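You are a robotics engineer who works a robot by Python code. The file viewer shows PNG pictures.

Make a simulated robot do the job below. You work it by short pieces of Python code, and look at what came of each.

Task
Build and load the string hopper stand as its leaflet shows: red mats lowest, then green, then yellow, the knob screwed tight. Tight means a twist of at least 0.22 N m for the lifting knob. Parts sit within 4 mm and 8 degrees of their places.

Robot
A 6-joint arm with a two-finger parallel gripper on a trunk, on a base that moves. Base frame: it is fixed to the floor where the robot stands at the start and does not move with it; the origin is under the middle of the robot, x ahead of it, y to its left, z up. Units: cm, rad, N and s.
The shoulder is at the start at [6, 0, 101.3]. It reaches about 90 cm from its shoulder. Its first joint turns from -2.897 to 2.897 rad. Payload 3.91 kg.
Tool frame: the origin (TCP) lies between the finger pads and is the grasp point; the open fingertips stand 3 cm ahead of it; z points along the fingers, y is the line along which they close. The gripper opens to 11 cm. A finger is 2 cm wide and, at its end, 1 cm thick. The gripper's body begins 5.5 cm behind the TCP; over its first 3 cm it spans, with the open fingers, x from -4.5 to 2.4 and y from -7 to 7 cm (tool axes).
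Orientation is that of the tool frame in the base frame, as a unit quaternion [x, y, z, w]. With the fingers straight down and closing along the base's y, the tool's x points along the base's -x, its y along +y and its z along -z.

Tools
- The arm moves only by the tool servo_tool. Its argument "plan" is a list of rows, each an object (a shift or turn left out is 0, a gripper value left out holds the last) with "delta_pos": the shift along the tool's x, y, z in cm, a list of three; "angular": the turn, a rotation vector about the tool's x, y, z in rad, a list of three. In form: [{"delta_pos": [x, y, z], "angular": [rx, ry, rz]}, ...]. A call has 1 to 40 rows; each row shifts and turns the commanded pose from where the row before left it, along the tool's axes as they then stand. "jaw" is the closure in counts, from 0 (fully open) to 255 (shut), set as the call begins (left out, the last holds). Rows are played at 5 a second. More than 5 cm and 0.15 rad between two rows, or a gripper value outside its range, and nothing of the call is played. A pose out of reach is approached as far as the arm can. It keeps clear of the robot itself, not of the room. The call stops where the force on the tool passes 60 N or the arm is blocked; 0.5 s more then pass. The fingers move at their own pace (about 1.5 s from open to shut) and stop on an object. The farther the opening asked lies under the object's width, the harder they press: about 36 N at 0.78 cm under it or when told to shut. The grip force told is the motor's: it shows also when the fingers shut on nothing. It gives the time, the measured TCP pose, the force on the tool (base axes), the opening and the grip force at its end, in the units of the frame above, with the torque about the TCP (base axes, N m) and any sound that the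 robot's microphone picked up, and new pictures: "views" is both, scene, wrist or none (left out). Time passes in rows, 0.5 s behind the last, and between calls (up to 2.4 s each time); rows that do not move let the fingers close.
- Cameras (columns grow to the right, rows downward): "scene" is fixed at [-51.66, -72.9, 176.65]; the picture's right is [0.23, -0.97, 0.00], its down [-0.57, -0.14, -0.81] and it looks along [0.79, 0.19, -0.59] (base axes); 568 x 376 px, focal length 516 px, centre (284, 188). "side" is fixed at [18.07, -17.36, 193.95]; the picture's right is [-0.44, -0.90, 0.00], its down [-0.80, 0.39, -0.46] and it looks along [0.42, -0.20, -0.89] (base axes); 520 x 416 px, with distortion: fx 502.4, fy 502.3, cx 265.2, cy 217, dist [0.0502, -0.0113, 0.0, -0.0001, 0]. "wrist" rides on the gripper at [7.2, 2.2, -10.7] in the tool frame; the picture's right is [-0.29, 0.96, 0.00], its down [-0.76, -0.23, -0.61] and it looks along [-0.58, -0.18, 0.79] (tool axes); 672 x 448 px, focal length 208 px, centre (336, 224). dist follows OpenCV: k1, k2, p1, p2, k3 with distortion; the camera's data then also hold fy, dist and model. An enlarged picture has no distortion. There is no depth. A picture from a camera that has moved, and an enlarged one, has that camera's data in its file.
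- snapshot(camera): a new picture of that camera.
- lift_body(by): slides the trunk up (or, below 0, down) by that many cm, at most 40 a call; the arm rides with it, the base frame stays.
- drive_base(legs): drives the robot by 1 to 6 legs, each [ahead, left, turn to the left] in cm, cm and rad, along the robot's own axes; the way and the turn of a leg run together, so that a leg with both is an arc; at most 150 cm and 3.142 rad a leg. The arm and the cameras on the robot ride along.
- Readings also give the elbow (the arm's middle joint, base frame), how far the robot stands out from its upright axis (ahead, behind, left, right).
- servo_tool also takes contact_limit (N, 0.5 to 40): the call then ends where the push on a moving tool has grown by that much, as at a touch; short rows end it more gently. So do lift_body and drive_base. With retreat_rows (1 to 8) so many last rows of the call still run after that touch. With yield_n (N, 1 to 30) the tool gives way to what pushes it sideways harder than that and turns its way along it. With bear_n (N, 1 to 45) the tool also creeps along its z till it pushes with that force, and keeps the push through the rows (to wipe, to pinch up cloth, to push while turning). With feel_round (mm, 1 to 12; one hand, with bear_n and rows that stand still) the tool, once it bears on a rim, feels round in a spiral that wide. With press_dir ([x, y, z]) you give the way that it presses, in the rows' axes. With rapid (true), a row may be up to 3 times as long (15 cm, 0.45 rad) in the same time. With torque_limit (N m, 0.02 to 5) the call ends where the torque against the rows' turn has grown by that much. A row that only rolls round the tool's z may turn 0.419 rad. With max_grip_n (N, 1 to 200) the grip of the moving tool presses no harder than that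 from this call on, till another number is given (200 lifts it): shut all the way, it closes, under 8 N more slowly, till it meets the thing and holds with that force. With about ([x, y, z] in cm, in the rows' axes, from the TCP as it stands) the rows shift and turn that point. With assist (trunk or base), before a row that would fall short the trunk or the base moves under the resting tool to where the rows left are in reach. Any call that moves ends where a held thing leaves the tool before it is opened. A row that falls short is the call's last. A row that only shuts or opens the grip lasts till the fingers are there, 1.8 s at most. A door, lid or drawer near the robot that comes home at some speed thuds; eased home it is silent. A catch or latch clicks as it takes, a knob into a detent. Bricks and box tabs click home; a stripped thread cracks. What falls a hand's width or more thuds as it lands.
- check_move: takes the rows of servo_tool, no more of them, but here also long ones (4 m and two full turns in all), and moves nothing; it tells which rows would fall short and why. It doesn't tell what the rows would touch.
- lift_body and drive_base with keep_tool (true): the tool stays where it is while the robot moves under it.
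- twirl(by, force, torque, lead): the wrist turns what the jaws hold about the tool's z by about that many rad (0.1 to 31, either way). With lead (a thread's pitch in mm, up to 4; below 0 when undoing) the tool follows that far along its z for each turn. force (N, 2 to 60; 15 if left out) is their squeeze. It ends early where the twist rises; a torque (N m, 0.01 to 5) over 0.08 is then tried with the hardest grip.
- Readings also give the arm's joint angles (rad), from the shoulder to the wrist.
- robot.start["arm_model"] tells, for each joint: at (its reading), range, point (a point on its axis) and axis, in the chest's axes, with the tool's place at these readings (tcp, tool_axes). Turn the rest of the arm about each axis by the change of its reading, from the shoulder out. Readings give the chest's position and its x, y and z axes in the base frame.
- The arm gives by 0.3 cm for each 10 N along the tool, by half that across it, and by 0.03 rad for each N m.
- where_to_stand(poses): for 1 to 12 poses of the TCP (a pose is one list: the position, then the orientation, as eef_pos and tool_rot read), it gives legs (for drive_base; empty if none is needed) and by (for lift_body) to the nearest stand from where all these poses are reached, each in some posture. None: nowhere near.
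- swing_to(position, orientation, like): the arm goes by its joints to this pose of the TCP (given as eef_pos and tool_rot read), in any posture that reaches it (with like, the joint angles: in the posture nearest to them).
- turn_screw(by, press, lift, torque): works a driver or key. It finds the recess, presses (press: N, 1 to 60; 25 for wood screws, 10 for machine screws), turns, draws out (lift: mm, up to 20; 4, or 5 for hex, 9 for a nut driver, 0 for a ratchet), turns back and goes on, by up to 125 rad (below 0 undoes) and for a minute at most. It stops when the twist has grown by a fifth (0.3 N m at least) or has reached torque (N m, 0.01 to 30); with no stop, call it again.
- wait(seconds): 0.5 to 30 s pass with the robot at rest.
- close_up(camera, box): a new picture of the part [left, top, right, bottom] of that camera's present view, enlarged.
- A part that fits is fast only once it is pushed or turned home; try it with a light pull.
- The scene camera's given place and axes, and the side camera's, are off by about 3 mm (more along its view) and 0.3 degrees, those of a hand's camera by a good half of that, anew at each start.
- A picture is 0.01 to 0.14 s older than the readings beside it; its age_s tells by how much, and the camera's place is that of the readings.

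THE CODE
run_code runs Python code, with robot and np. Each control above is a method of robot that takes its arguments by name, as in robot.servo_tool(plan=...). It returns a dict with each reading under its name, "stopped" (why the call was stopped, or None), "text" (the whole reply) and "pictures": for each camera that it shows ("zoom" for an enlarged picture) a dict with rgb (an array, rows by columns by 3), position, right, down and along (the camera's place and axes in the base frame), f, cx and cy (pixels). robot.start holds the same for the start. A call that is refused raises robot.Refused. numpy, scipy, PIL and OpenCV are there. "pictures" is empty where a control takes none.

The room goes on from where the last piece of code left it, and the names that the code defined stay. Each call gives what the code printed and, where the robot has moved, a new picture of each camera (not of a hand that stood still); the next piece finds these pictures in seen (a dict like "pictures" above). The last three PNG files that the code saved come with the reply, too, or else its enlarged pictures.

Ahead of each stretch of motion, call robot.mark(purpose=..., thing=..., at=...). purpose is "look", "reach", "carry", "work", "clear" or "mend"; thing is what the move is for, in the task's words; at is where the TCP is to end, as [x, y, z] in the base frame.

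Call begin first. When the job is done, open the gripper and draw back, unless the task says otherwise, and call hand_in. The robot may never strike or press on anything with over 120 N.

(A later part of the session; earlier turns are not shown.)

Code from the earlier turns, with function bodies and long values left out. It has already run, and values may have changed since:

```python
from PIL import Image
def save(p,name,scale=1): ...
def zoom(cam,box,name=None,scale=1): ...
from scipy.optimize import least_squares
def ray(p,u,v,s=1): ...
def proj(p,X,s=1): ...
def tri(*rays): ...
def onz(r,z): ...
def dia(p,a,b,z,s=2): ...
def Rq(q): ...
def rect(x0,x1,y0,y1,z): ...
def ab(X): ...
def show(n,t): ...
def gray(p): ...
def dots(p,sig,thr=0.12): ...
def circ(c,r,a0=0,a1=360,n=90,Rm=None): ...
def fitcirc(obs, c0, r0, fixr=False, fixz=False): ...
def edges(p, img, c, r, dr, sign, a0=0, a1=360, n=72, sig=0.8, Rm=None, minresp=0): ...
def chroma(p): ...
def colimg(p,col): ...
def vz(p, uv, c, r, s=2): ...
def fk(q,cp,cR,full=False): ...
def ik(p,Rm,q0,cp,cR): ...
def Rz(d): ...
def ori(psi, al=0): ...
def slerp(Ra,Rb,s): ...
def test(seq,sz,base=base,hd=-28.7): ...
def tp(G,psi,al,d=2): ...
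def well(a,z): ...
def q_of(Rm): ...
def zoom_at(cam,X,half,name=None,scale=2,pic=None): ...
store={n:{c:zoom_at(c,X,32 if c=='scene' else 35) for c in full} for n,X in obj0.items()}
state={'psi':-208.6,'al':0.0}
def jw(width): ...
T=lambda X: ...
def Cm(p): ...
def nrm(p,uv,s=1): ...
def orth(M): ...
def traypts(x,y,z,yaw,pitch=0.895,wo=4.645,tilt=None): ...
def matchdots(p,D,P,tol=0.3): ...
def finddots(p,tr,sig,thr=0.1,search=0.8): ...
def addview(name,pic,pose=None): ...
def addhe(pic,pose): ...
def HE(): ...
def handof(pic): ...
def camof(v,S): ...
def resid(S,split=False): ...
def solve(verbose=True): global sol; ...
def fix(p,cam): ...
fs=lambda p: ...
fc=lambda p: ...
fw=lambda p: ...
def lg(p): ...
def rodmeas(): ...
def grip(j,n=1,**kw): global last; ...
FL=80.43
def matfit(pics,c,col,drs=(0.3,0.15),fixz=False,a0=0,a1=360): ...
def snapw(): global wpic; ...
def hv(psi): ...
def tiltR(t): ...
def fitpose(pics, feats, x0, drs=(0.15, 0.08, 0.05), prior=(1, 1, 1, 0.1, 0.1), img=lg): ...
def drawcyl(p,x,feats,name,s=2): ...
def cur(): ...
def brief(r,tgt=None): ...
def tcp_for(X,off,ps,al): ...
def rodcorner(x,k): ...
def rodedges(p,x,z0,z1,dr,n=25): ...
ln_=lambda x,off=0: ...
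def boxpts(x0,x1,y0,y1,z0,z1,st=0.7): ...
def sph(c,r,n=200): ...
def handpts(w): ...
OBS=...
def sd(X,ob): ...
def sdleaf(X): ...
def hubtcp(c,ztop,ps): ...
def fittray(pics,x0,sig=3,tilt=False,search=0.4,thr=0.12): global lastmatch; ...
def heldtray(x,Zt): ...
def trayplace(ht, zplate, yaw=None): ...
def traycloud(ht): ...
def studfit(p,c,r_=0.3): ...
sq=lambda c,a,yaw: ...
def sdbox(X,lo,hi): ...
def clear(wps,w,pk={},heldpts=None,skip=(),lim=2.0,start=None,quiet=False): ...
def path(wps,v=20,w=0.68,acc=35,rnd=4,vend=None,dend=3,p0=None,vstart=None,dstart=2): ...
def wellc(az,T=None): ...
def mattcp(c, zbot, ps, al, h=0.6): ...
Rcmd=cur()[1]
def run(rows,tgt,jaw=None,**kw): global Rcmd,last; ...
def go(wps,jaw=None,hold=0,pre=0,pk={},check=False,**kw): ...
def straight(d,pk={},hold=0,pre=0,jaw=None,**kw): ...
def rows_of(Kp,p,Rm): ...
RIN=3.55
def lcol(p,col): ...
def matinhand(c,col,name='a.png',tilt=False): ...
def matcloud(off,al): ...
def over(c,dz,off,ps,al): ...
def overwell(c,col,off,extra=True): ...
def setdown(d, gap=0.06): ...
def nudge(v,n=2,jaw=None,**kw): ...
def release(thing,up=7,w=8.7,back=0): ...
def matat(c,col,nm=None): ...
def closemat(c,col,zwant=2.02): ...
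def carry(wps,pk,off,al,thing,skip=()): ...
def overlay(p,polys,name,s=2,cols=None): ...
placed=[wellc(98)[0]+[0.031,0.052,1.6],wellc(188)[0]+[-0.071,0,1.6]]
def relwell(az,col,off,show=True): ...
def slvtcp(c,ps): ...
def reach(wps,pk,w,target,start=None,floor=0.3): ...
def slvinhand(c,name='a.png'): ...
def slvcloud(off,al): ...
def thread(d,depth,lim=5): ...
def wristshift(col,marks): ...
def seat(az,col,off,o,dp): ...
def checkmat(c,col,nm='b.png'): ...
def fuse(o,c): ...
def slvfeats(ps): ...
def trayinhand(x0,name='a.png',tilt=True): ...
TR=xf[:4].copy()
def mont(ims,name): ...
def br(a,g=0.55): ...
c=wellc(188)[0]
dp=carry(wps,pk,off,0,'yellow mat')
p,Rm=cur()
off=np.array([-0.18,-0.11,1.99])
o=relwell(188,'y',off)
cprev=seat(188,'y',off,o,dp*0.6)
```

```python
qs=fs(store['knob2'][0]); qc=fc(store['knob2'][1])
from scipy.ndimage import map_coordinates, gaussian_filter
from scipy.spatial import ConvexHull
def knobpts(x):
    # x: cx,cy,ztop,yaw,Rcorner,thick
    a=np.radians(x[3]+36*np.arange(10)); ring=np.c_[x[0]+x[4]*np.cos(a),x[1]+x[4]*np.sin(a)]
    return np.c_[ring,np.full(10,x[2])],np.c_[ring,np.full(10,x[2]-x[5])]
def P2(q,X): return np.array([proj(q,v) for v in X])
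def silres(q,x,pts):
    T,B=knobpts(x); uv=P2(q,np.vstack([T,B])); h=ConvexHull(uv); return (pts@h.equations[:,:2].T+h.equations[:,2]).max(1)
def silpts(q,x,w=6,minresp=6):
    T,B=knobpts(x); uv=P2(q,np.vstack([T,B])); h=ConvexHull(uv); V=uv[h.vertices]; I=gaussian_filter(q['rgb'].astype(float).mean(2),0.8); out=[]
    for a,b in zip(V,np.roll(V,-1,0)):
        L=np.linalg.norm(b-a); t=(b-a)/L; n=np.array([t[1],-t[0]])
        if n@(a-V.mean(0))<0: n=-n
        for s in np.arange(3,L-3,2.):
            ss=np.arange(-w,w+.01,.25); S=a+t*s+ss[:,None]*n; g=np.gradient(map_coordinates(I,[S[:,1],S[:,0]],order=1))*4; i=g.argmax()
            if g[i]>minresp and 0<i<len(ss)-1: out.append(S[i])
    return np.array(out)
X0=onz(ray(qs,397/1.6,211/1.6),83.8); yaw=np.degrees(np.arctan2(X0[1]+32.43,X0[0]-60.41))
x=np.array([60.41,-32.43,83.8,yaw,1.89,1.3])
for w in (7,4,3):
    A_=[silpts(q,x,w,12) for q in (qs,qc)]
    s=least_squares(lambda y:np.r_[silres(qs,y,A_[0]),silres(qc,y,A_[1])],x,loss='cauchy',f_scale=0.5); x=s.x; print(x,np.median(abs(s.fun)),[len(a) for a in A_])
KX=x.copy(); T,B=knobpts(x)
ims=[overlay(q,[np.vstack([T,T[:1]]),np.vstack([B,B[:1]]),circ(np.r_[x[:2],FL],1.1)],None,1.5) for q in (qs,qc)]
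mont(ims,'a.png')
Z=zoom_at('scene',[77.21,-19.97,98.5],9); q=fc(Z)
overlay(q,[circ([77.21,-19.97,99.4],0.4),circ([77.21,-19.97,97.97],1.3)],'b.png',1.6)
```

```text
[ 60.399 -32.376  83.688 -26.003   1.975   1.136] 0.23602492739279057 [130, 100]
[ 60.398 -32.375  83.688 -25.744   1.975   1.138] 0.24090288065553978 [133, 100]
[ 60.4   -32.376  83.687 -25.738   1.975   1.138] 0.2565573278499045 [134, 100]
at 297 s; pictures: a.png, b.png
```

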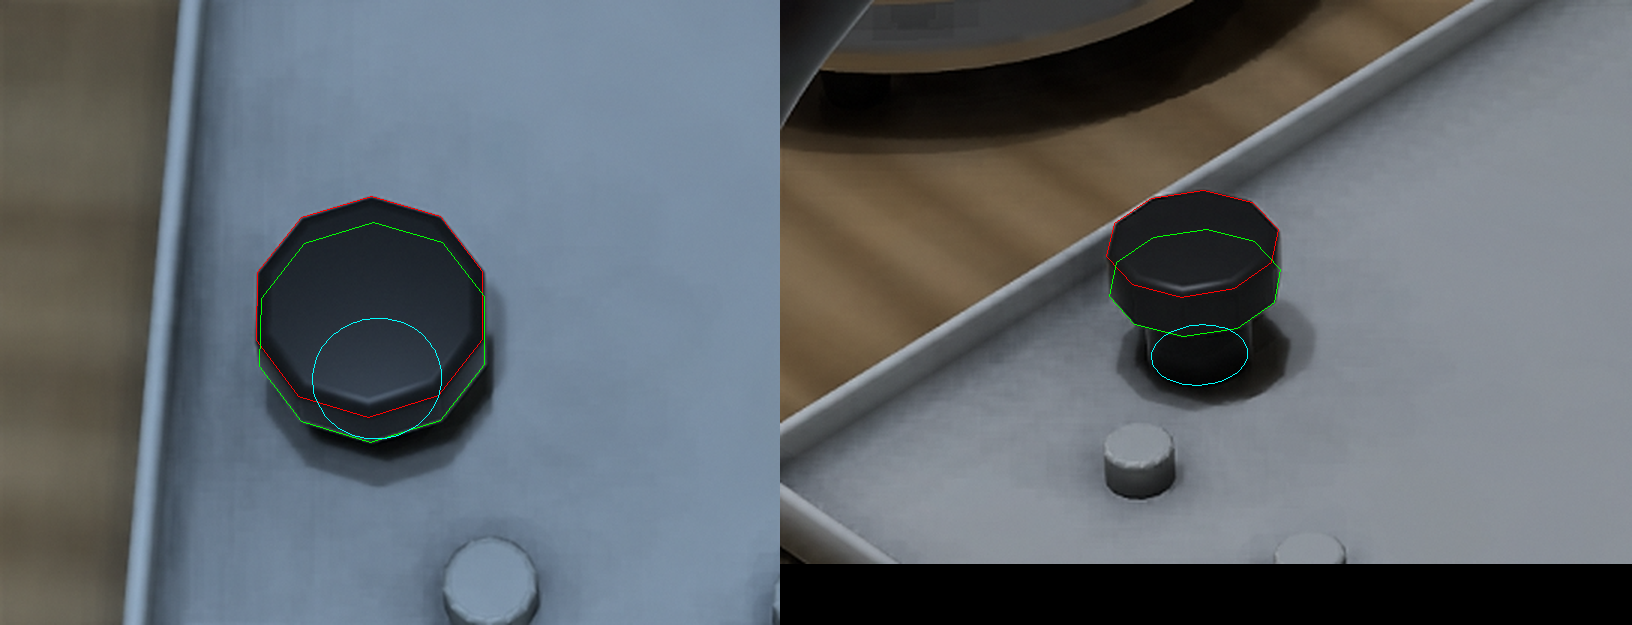

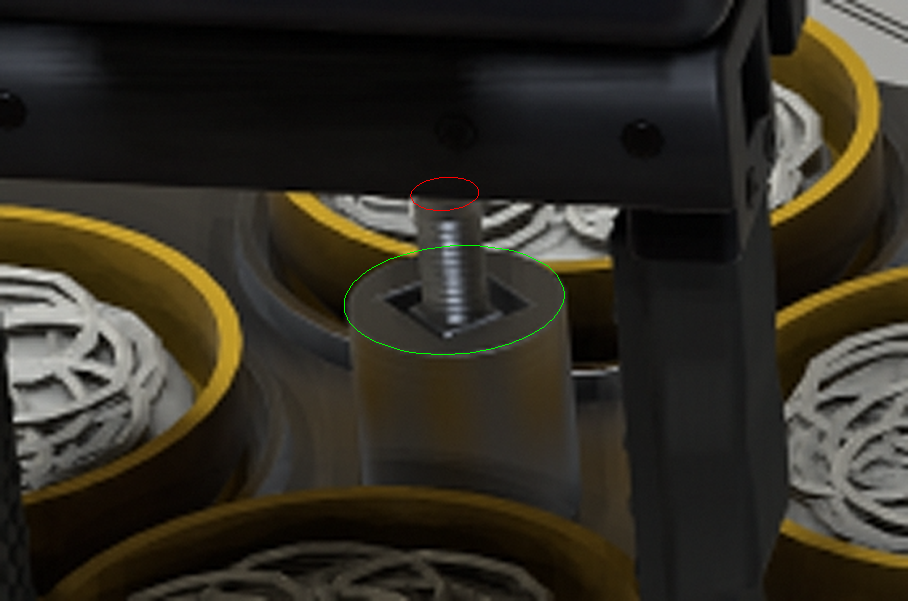

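```python
KC=np.array([60.40,-32.376]); OBS['knob']=(KC,2.0,80,83.8)
p=cur()[0]; PB=p+[0,0,3.5]; ps=-169.7
PK=np.r_[KC,85.15]
wps=[(np.r_[KC+[0.6,0.6],PB[2]-1.0],ps,0),(PK,ps,0)]
pk=dict(v=18,rnd=[7],vend=5,dend=2.5)
reach(wps,pk,8.8,('knob',),start=(PB,-172,0),floor=-9)
reach(wps,pk,5.2,('knob',),start=(PB,-172,0))
release('yellow mat',up=3.5,w=8.8)
robot.mark(purpose='reach',thing='lifting knob',at=PK.tolist())
go(wps,pk=pk,hold=1,jaw=jw(5.2))
checkmat(cprev,'y')
```

```text
rows 12 ik err 0.00 joint margins [130.  72.  54. 164.  45. 152.] min|J5| 36 near: {'fing-w188': (2.15, 0.25), 'fing-knob': (2.35, 0.82), 'fing-rimL': (0.35, 1.0), 'fing-floor': (1.72, 1.0)}
rows 12 ik err 0.00 joint margins [130.  72.  54. 164.  45. 152.] min|J5| 36 near: {'fing-w188': (2.16, 0.25), 'fing-knob': (0.55, 0.84), 'fing-rimL': (0.35, 1.0), 'fing-floor': (1.72, 1.0)}
t 299.2 pos [ 70.52 -20.9  102.38] (read-pic [ 0.04 -0.    0.09]) F [ 0.1 -1.  -0.1] T [0.01 0.01 0.02] w 8.77 g 0.0 dp [ 0.1  -0.15 -0.06] dR [-0.18 -0.01 -0.12] 
t 302.5 pos [ 60.3  -32.44  85.06] (read-pic [-0.11 -0.03  0.13]) F [-0.8 -0.1  0.6] T [ 0.03 -0.03  0.01] w 5.36 g 0.0 dp [-0.1  -0.07 -0.09] dR [-0.02 -0.09 -0.05] 
seated mat off by [-0.17 -0.   -0.01] (0.008, [52, 72])
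at 303 s; pictures: scene, wrist, side, b.png
```

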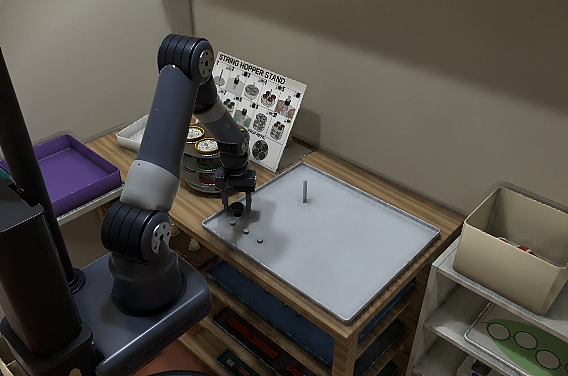

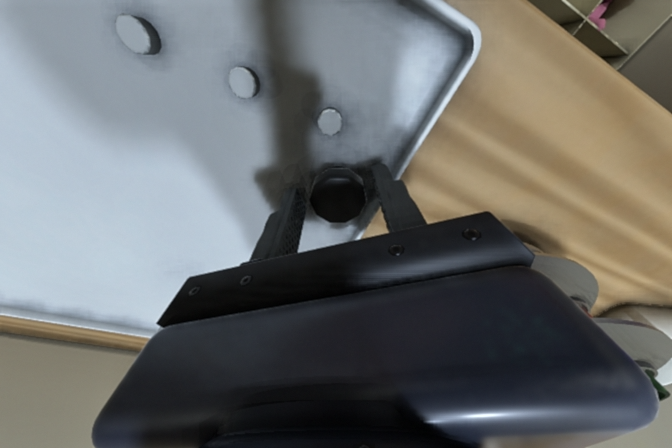

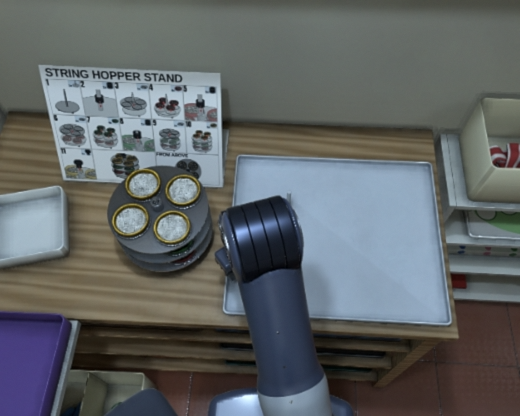

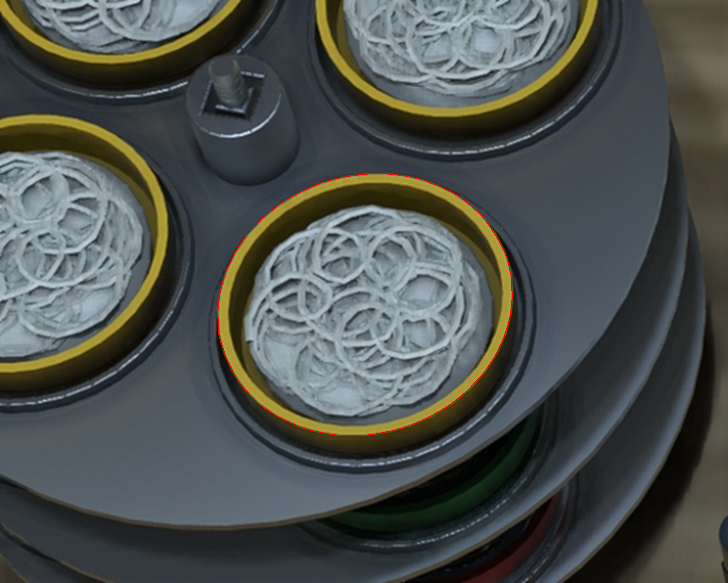

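```python
Z=zoom('wrist',[282,150,394,240]); qw=fw(Z); ph,Rh=handof(Z)
x=KX.copy(); T,B=knobpts(x)
def fingerlines(ph,Rh,w):
    L=[]
    for s in (-1,1):
        for xx in (-1,1): L.append(np.array([ph+Rh@np.array([xx,s*w/2,z]) for z in (0,3.02)]))
        L.append(np.array([ph+Rh@np.array([xx,s*w/2,3.02]) for xx in (-1,1)]))
    return L
qb=dict(qw); qb['rgb']=br(qw['rgb'],0.5)
overlay(qb,[np.vstack([T,T[:1]]),np.vstack([B,B[:1]])]+fingerlines(ph,Rh,5.3),'a.png',1.8)
Image.fromarray(qb['rgb']).resize((int(qb['rgb'].shape[1]*1.8),int(qb['rgb'].shape[0]*1.8)),Image.LANCZOS).save('c.png')
print(Rh.T@(KX[:3]-ph))
Zs=zoom_at('scene',KX[:3],16); q=fc(Zs); qb=dict(q); qb['rgb']=br(q['rgb'],0.6)
overlay(qb,[np.vstack([T,T[:1]]),np.vstack([B,B[:1]])]+fingerlines(ph,Rh,5.3),'b.png',1.8)
```

```text
[-0.051  0.04   1.309]
at 303 s; pictures: a.png, c.png, b.png
```

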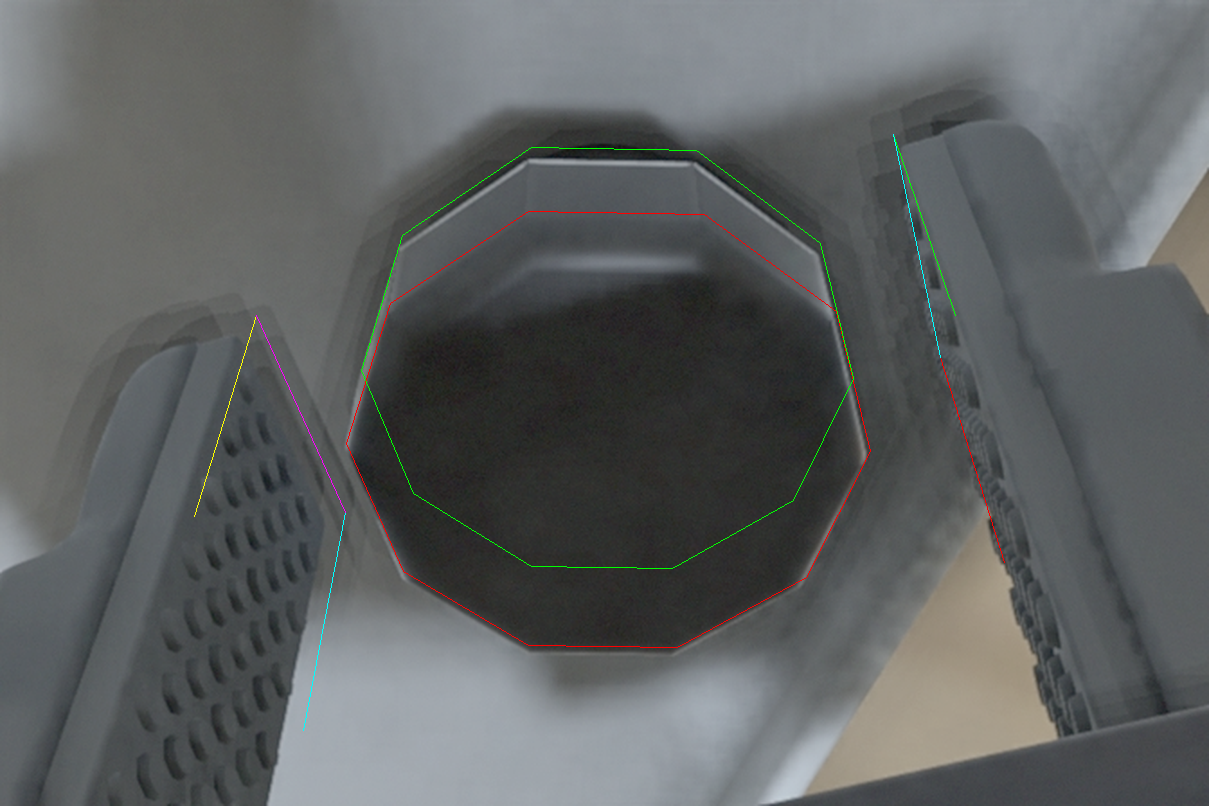

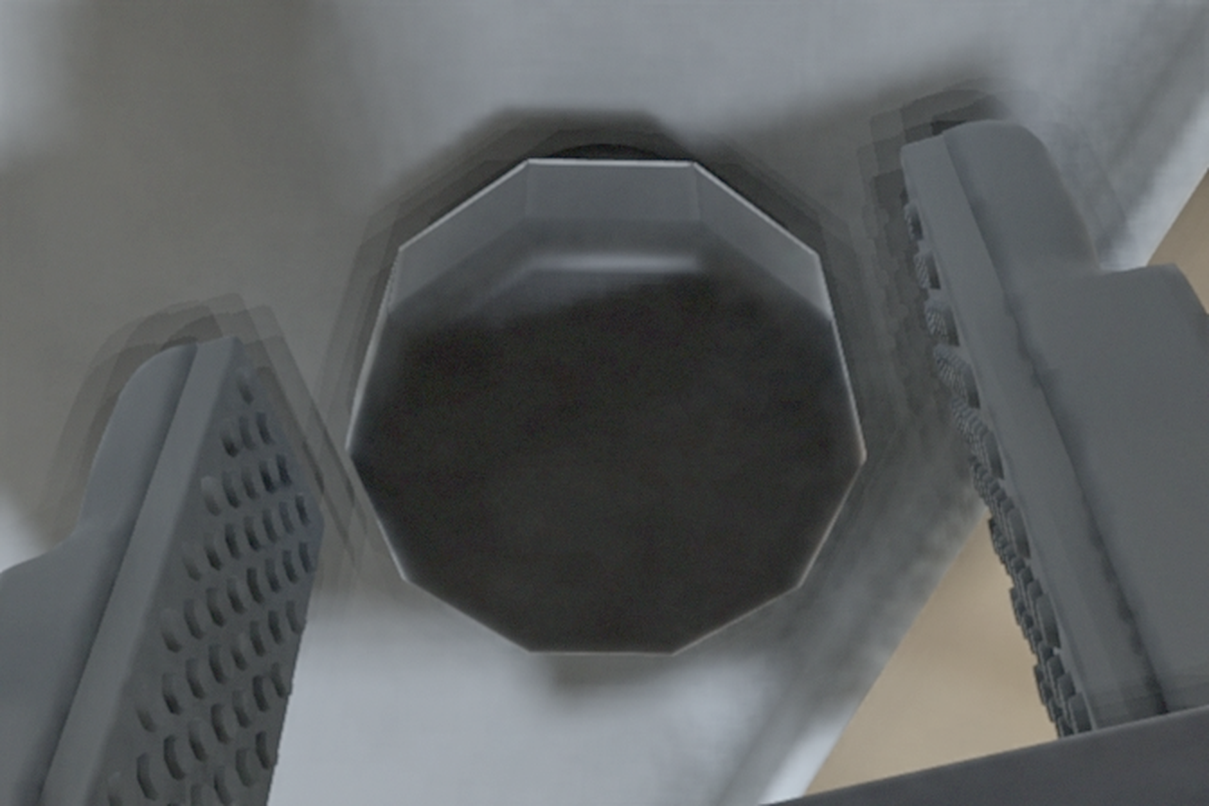

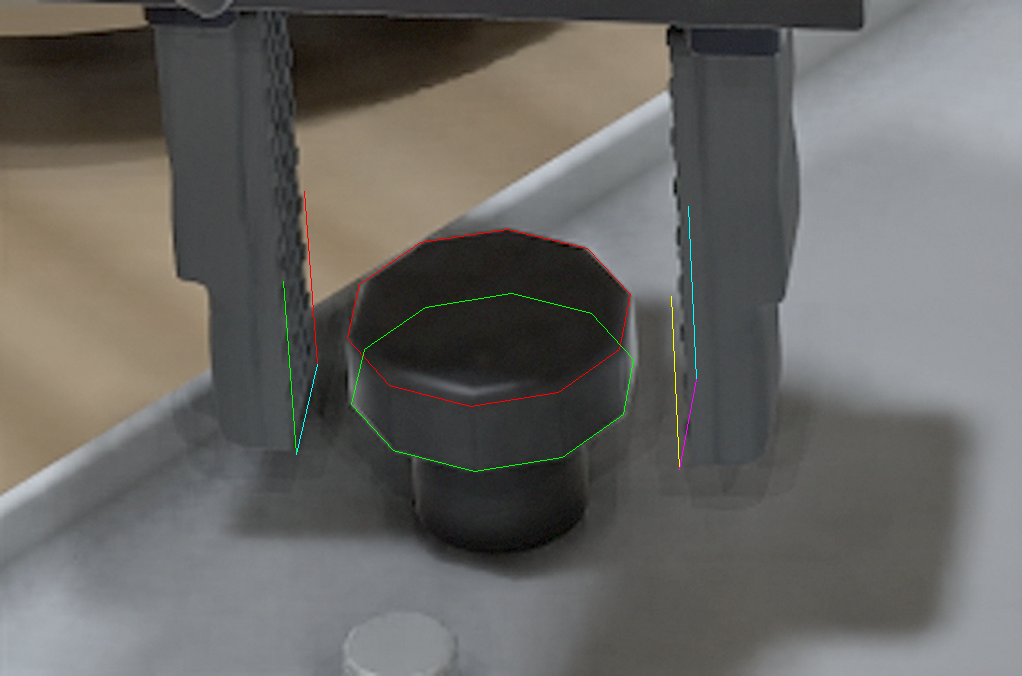

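```python
def knobinhand(guess,name='a.png'):
    Z=zoom('wrist',[282,150,394,240]); q=fw(Z); ph,Rh=handof(Z); q=dict(q); q['rgb']=br(q['rgb'],0.5)
    X=ph+Rh@np.array(guess); x=np.r_[X,state['psi']+144,1.975,1.138]; I=gaussian_filter(q['rgb'].astype(float).mean(2),0.8)
    for w in (9,5,3):
        T,B=knobpts(x); uv=P2(q,np.vstack([T,B])); h=ConvexHull(uv); V=uv[h.vertices]; out=[]
        for a,b in zip(V,np.roll(V,-1,0)):
            L=np.linalg.norm(b-a); t=(b-a)/L; n=np.array([t[1],-t[0]])
            if n@(a-V.mean(0))<0: n=-n
            for s in np.arange(4,L-4,3.):
                ss=np.arange(-w,w+.01,.25); S=a+t*s+ss[:,None]*n; v=map_coordinates(I,[S[:,1],S[:,0]],order=1); i=v.argmax()
                if v[i]-max(v[0],v[-1])>8: out.append(S[i]+0.7*n)
        out=np.array(out); s=least_squares(lambda y:np.r_[silres(q,np.r_[y,x[4:]],out),(y[2]-X[2])*8],x[:4],loss='cauchy',f_scale=0.7); x[:4]=s.x
    T,B=knobpts(x); overlay(q,[np.vstack([T,T[:1]]),np.vstack([B,B[:1]])],name,1.4)
    o=Rh.T@(x[:3]-ph); print('knob in hand',o,'yaw',x[3]-state['psi']-144,'res',np.median(abs(s.fun)).round(2),len(out)); return o
ko=knobinhand([-0.12,0.02,1.31])
Rm=cur()[1]
v=Rm@np.array([np.clip(ko[0]+0.05,-.12,.12),np.clip(ko[1]+0.06,-.12,.12),0]); print(v)
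nudge(v,n=6,jaw=jw(3.5),max_grip_n=12)
ko=knobinhand([-0.05,-0.06,1.31])
```

```text
knob in hand [-0.144 -0.009  1.337] yaw 0.23013343801358133 res 0.29 185
[0.084 0.067 0.   ]
t 304.2 pos [ 60.44 -32.37  85.17] (read-pic [-0.19  0.07 -0.17]) F [-0.1 -0.6  1.5] T [-0.03  0.02 -0.03] w 3.87 g 10.1 dp [0.06 0.01 0.11] dR [-0.01 -0.16 -0.03] 
    mean force: [-0.1, -0.08, 0.67]
knob in hand [-0.066 -0.08   1.383] yaw 0.14663608571328268 res 0.23 171
at 304 s; pictures: scene, wrist, side, a.png
```

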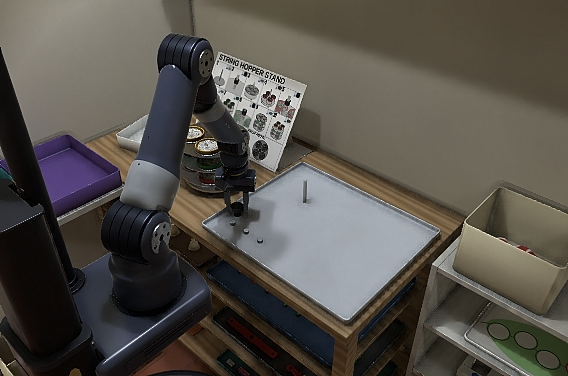

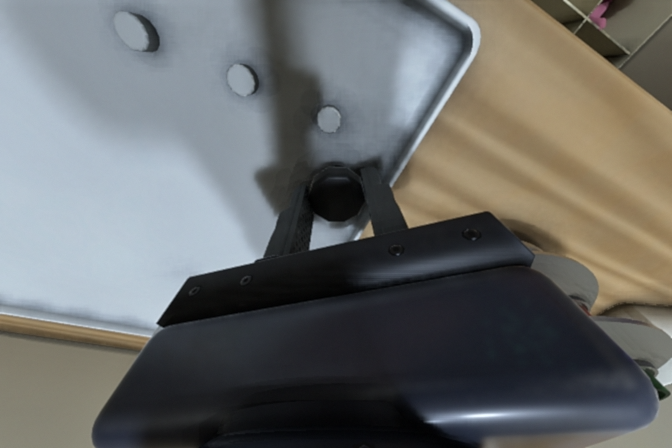

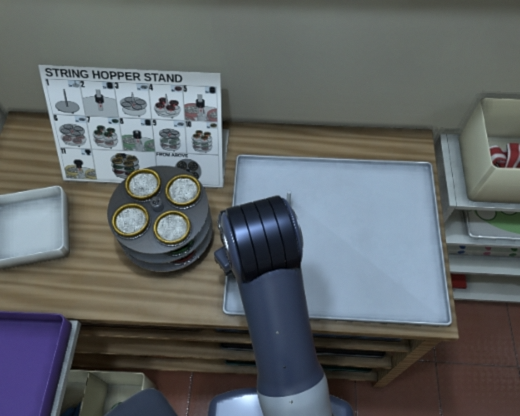

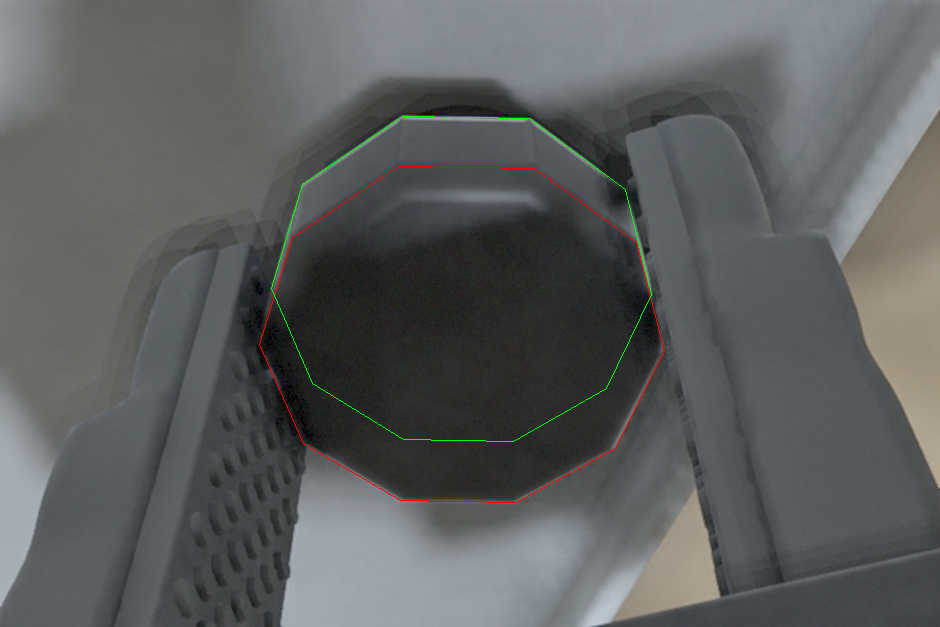

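```python
store['pre_knob']=[zoom_at('side',[77.21,-19.97,93],62),zoom_at('side',[77.21,-19.97,98.5],14)]
del OBS['knob']
KB=4.70  # knob's underside below the TCP
kc=np.vstack([np.c_[r*np.cos(np.linspace(0,2*np.pi,20)),r*np.sin(np.linspace(0,2*np.pi,20)),np.full(20,z)] for r,z in ((2,1.3),(2,2.6),(1.2,3.6),(1.2,KB),(0.3,KB))])
p=cur()[0]; ps=-169.7; ST=np.array([77.21,-19.97])
PW=np.r_[ST,99.4+KB+0.6]
wps=[(np.r_[p[:2]+[.3,.2],PW[2]+2.0],ps,0),(PW+[-.3,-.2,3.0],ps,0),(PW,ps,0)]
pk=dict(v=18,rnd=[8,2.5],vend=3,dend=1.5,vstart=6,dstart=1)
res=clear(wps,3.9,pk,heldpts=kc,lim=3)
assert all(v[0]>1.2 for k,v in res.items() if 0.12<v[1]<0.85),res
robot.mark(purpose='carry',thing='lifting knob',at=(PW-[0,0,0.9]).tolist())
go(wps,pk=pk,hold=1)
ko=knobinhand([-0.05,-0.06,1.36],None)
p,Rm=cur(); kb=p+Rm@[0,0,KB]; print('knob underside',kb,'tilt',Rm[:,2])
Zs=zoom_at('scene',[*ST,100.2],14); q=fc(Zs); qb=dict(q); qb['rgb']=br(q['rgb'],0.6)
overlay(qb,[circ(kb,1.2),circ([*ST,97.97],1.3),circ([*ST,99.4],.4)],'b.png',1.8)
Z=zoom('wrist',[262,110,414,240]); q=fw(Z); qb=dict(q); qb['rgb']=br(q['rgb'],0.6)
overlay(qb,[circ(kb,1.2),circ([*ST,97.97],1.3),circ([*ST,95.273],1.3),circ([*ST,99.4],.4)],'a.png',1.5)
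```

```text
rows 16 ik err 0.00 joint margins [130.  70.  48. 164.  32. 152.] min|J5| 36 near: {'fing-peg0': (2.93, 0.0), 'fing-rimL': (0.39, 0.0), 'fing-floor': (1.74, 0.0), 'held-peg0': (2.09, 0.0), 'held-rimL': (1.31, 0.0), 'held-floor': (0.04, 0.0), 'held-rod': (0.6, 1.0), 'held-slv1': (2.02, 1.0), 'fing-rod': (2.55, 1.0)}
t 307.8 pos [ 77.28 -19.95 104.72] (read-pic [-0.07  0.15  0.05]) F [ 0.1  0.4 -0.1] T [-0.02  0.01  0.02] w 3.87 g 10.3 dp [0.07 0.02 0.02] dR [ 0.03 -0.16  0.01] 
knob in hand [-0.041 -0.068  1.314] yaw 0.18050082623742014 res 0.3 137
knob underside [ 77.288 -19.95  100.017] tilt [ 0.003  0.001 -1.   ]
at 308 s; pictures: scene, wrist, side, b.png, a.png
```

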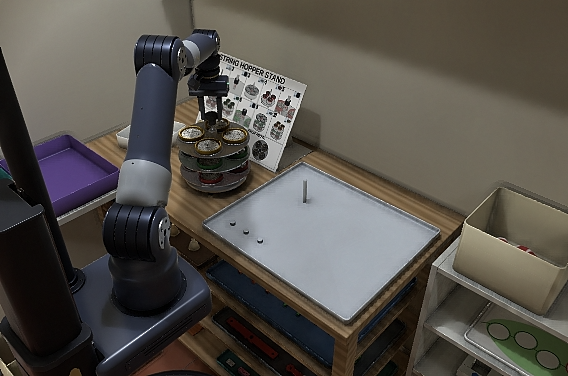

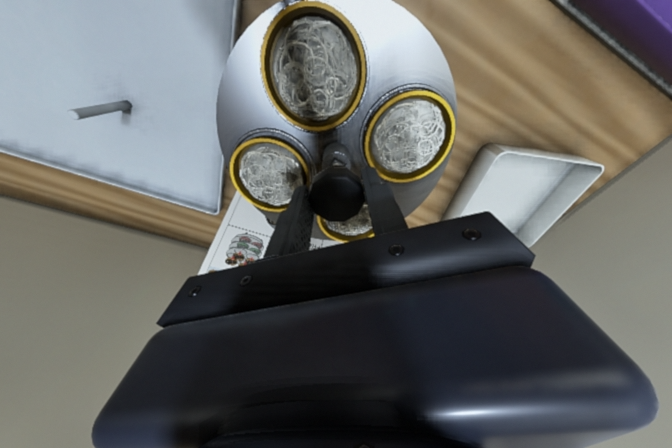

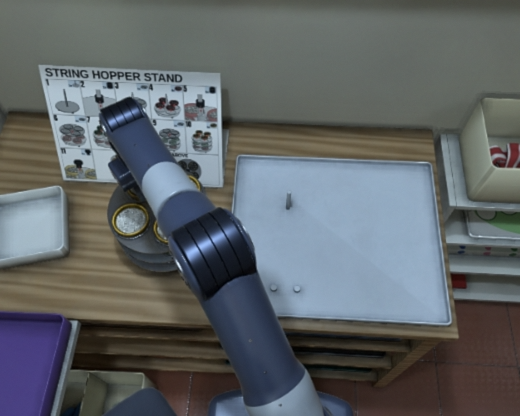

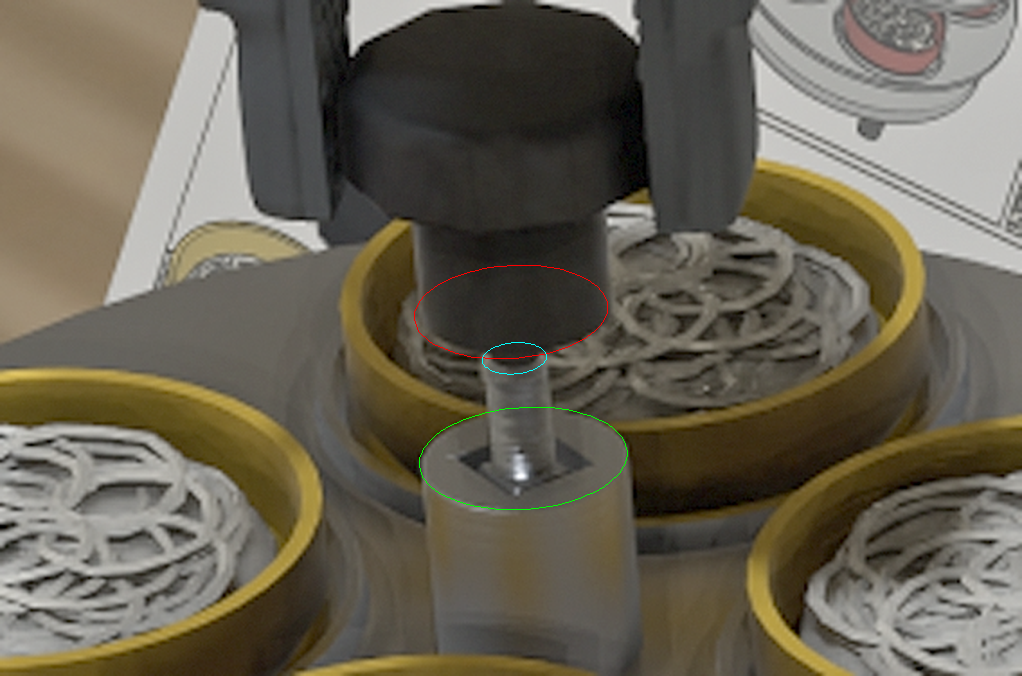

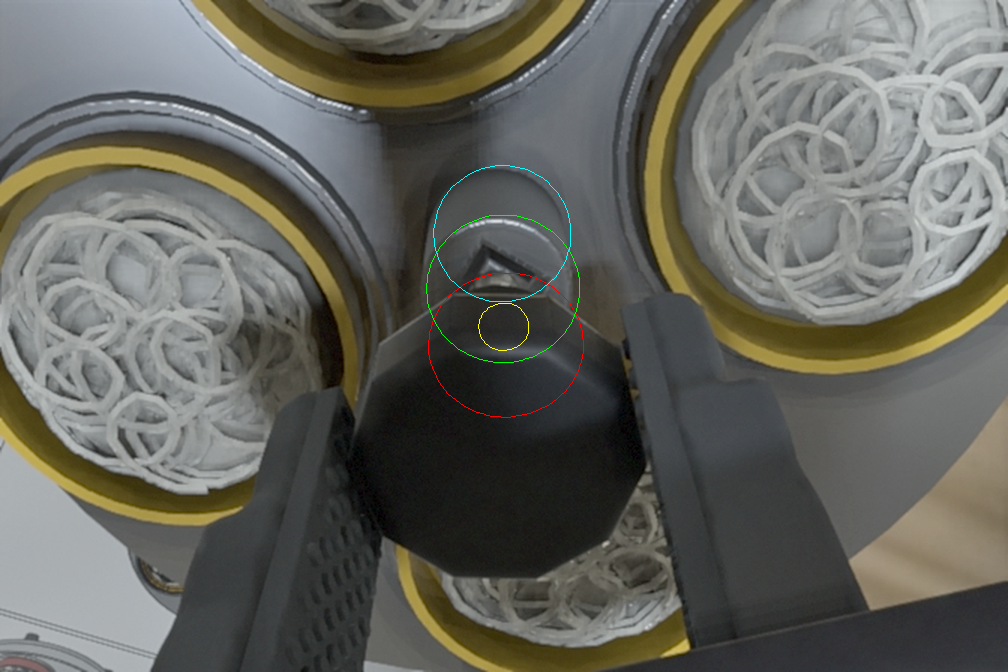

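```python
def relstud():
    top=[m for m in placed if abs(m[2]-1.6-TR[2])<1]
    Z=zoom('wrist',[215,0,475,200]); q=fw(Z); ph,Rh=handof(Z); I=colimg(q,'y'); x=np.zeros(3)
    for dr in (0.3,0.15):
        U=[]
        for m in top:
            va=np.degrees(np.arctan2(*(m-q['position'])[1::-1]))
            a=edges(q,I,m+x,3.8,dr,-1,va-100,va+100,40,minresp=0.25); b=edges(q,I,m+x,RIN,dr,1,va+125,va+235,24,minresp=0.25)
            U.append((m,a,b))
        def f(y):
            r=[]
            for m,a,b in U:
                for uv,R_ in ((a,3.8),(b,RIN)):
                    if len(uv)>3: r+=list(np.linalg.norm(np.array([onz(ray(q,*u),m[2]+y[2]) for u in uv])[:,:2]-(m+y)[:2],axis=1)-R_)
            return np.array(r)
        s=least_squares(f,x,loss='cauchy',f_scale=0.03); x=s.x
    k=ph+Rh@[-0.05,-0.07,KB]-x
    overlay(q,[circ(m+x,3.8) for m in top]+[circ(np.r_[ST,97.97]+x,1.3),circ(k+x,1.2)],'a.png',1.6)
    print('shift',x.round(2),'res',np.median(abs(s.fun)).round(3),[(len(a),len(b)) for m,a,b in U],'knob underside',k.round(2),'rel',(k-[*ST,99.4]).round(2)); return k
k=relstud()
# stud centre again from the stored side close-up
q=fs(store['pre_knob'][1]); qb=dict(q); qb['rgb']=br(q['rgb'],0.7)
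overlay(qb,[circ([*ST,97.97],1.3),circ([*ST,99.4],.4),circ([*ST,97.97],.4)],'b.png',1.8)
```

```text
shift [ 0.08 -0.14 -0.07] res 0.014 [(38, 24), (17, 24), (0, 0), (38, 24)] knob underside [ 77.31 -19.95 100.07] rel [0.1  0.02 0.67]
at 308 s; pictures: a.png, b.png
```

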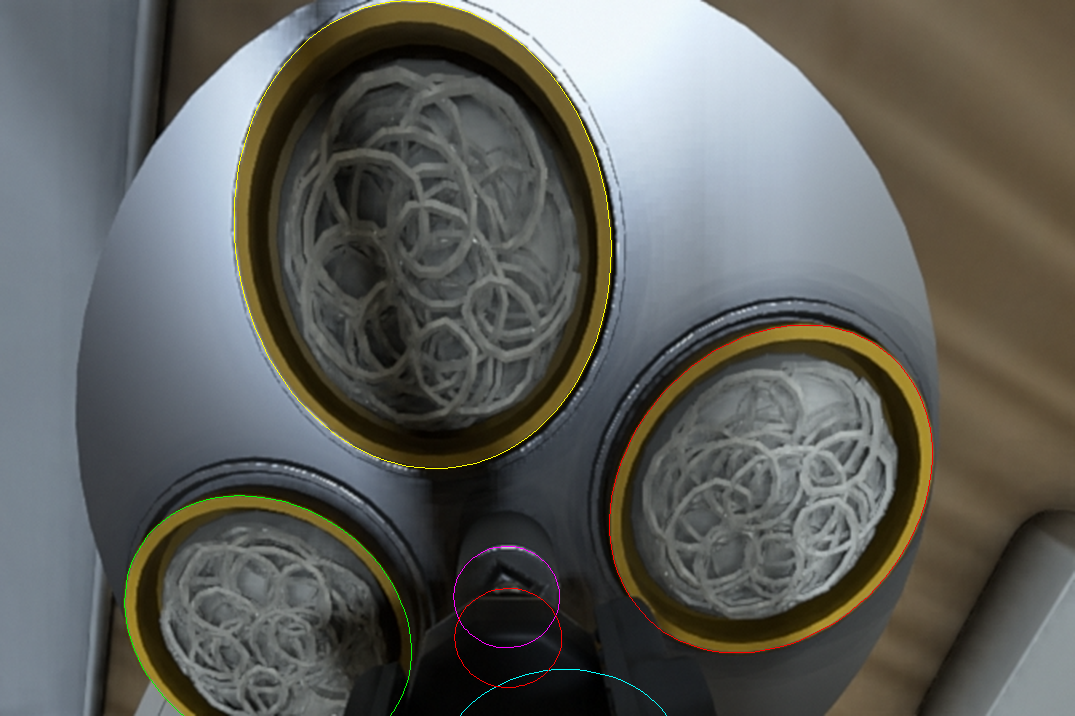

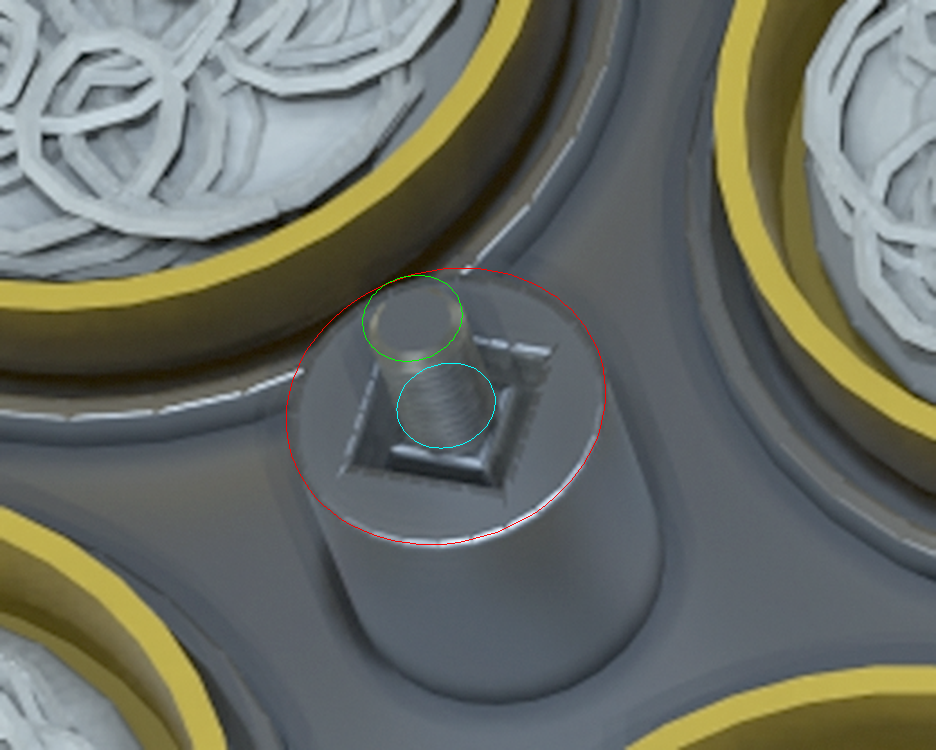

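```python
V=[np.array([-0.08,-0.01,-.25]),np.array([-0.02,0,-.25])]+[np.array([0,0,-.15])]*11
p0=cur()[0]
r=run([{'delta_pos':(Rcmd.T@v).round(4).tolist(),'angular':[0,0,0]} for v in V],np.r_[p0+sum(V),state['psi'],state['al']],contact_limit=3.5)
print(r['text'])
def lookknob(n='b.png'):
    p,Rm=cur(); kb=p+Rm@[0,0,KB]; print('knob underside (by hand)',kb,'tilt',Rm[:,2])
    Zs=zoom_at('scene',[*ST,99.6],14); q=fc(Zs); qb=dict(q); qb['rgb']=br(q['rgb'],0.6)
    overlay(qb,[circ(kb,1.2,110,290),circ([*ST,97.97],1.3,110,290)],n,1.8); return q
q=lookknob(); ko=knobinhand([-0.05,-0.06,1.36],None); k=relstud()
```

```text
t 310.3 pos [ 77.11 -19.99 103.13] (read-pic [-0.09  0.03  0.14]) F [-1.3  2.9 -0.5] T [0.02 0.03 0.  ] w 3.87 g 9.8 dp [-0.07 -0.02  0.56] dR [ 0.1  -0.04 -0.03] STOP: stopped in row 10: the force on the tool changed by as much as was asked; the commanded pose now lies on the row's line, as far along as the tool got
    stopped in row 10: the force on the tool changed by as much as was asked; the commanded pose now lies on the row's line, as far along as the tool got
t: 310.3
eef_pos: [77.06, -19.97, 103.2]
tool_rot: [-0.09, 0.996, 0.001, 0.001]
wrist_force: [-1.3, 2.9, -0.5]
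ft_torque: [0.02, 0.03, 0.0]
grip_width: 3.87
gripper_force: 9.8
joint angles: [-0.592, 0.852, 0.0, 0.922, 0.002, 1.365, -0.089]
elbow: [44.93, -22.88, 133.21]
joints allow a turn about the tool's z of: [2.967, -2.793]
trunk travel left (down, up): [-51.2, 7.8]
robot x, y, heading: [14.25, -22.42, -0.497]
stands out: [59.4, 29.6, 38.2, 29.6]
chest position: [14.21, -22.33, 107.28]
chest axes: [[0.8774, -0.4798, -0.0007], [0.4798, 0.8774, -0.0013], [0.0012, 0.0009, 1.0]]
stopped in row 10: the force on the tool changed by as much as was asked; the commanded pose now lies on the row's line, as far along as the tool got
knob underside (by hand) [ 77.109 -19.978  98.429] tilt [ 0.001  0.002 -1.   ]
knob in hand [-0.062 -0.07   1.382] yaw 0.10593153392221666 res 0.38 142
shift [ 0.13 -0.1  -0.12] res 0.013 [(35, 24), (13, 22), (0, 0), (39, 24)] knob underside [ 77.08 -19.95  98.48] rel [-0.13  0.02 -0.92]
at 310 s; pictures: scene, wrist, side, b.png, a.png
```

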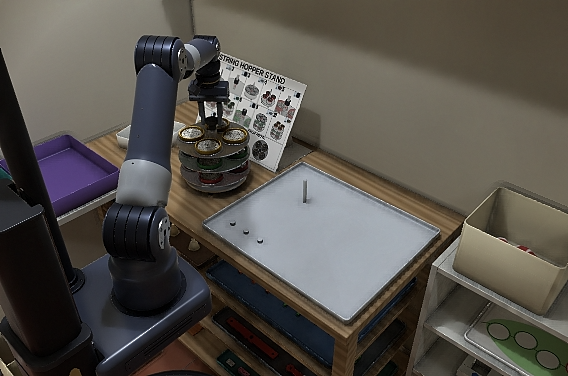

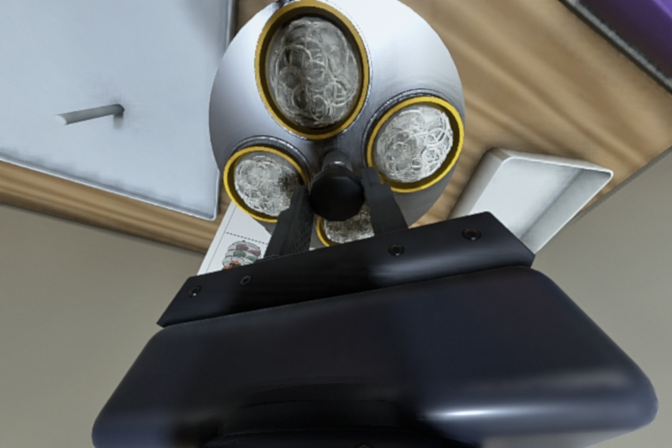

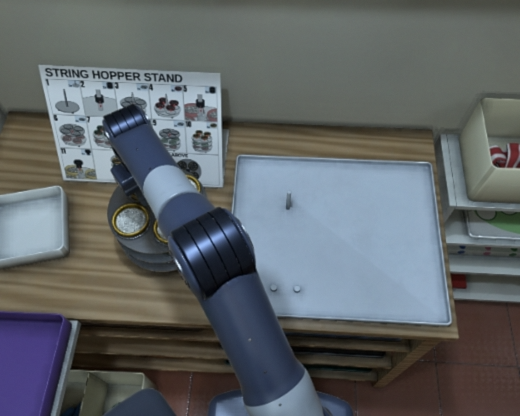

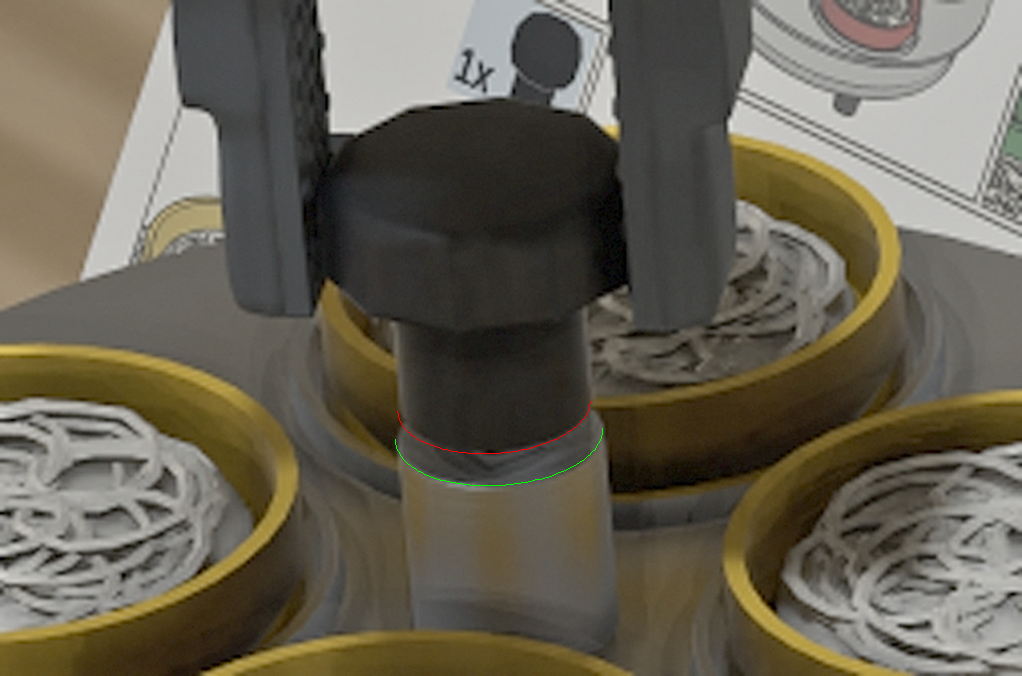

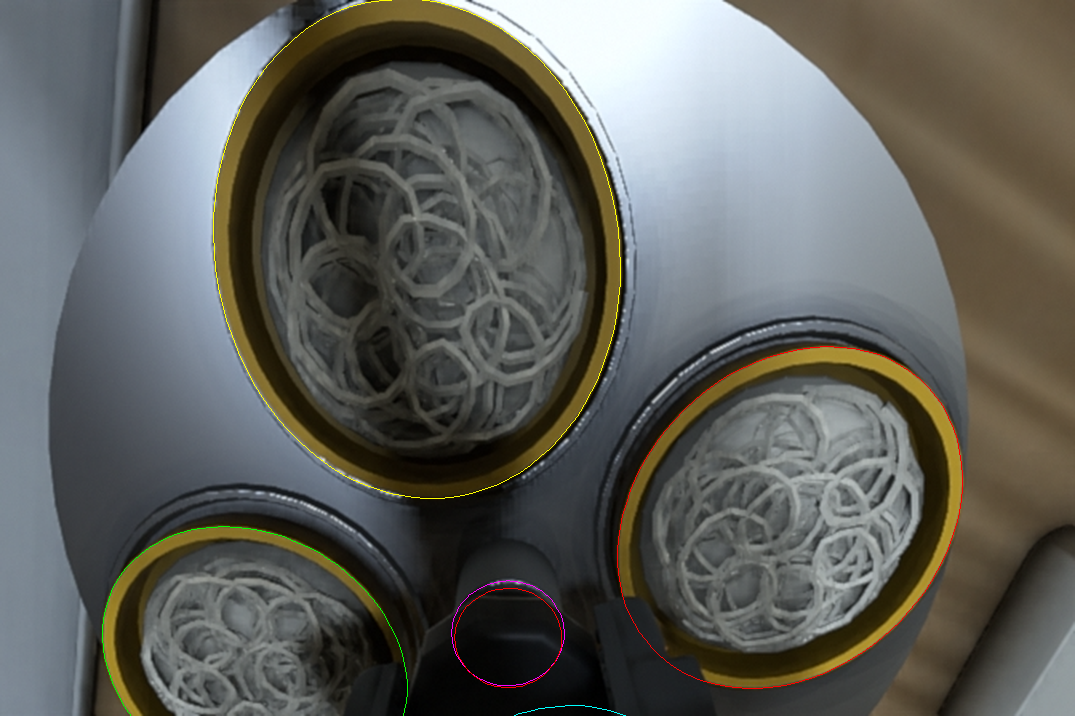

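```python
r=robot.wait(seconds=0.8); last=r; print(r['text'][:400])
for ps_ in (-10,-60,-110,-230,-290,-340):
    sv=dict(state); H=handpts(5); X={k:np.r_[ST,102.5]+P@ori(ps_,0).T for k,P in H.items()}
    print(ps_,{k:round(float(sdleaf(v).min()),1) for k,v in X.items()},{k:round(float(v[:,2].min()),1) for k,v in X.items()})
```

```text
t: 311.1
eef_pos: [77.06, -19.97, 103.2]
tool_rot: [-0.09, 0.996, 0.001, 0.001]
wrist_force: [-0.2, 3.3, 0.2]
mean force: [-1.06, 2.4, -0.32]
ft_torque: [-0.01, 0.06, 0.0]
grip_width: 3.87
gripper_force: 9.8
joint angles: [-0.592, 0.852, 0.0, 0.922, 0.002, 1.365, -0.089]
elbow: [44.93, -22.88, 133.21]
trunk travel left (down, up): [-51.2, 7.8]
robot x, y, heading: [14.25, -22.42, -0.497]
stands ou
-10 {'fing': 20.3, 'body': 22.1, 'cam': 20.8} {'fing': 99.5, 'body': 108.0, 'cam': 111.9}
-60 {'fing': 19.7, 'body': 21.1, 'cam': 23.1} {'fing': 99.5, 'body': 108.0, 'cam': 111.9}
-110 {'fing': 18.9, 'body': 19.9, 'cam': 28.7} {'fing': 99.5, 'body': 108.0, 'cam': 111.9}
-230 {'fing': 20.1, 'body': 21.9, 'cam': 32.9} {'fing': 99.5, 'body': 108.0, 'cam': 111.9}
-290 {'fing': 18.9, 'body': 19.9, 'cam': 26.7} {'fing': 99.5, 'body': 108.0, 'cam': 111.9}
-340 {'fing': 19.2, 'body': 20.2, 'cam': 21.8} {'fing': 99.5, 'body': 108.0, 'cam': 111.9}
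at 311 s; pictures: scene, wrist, side
```

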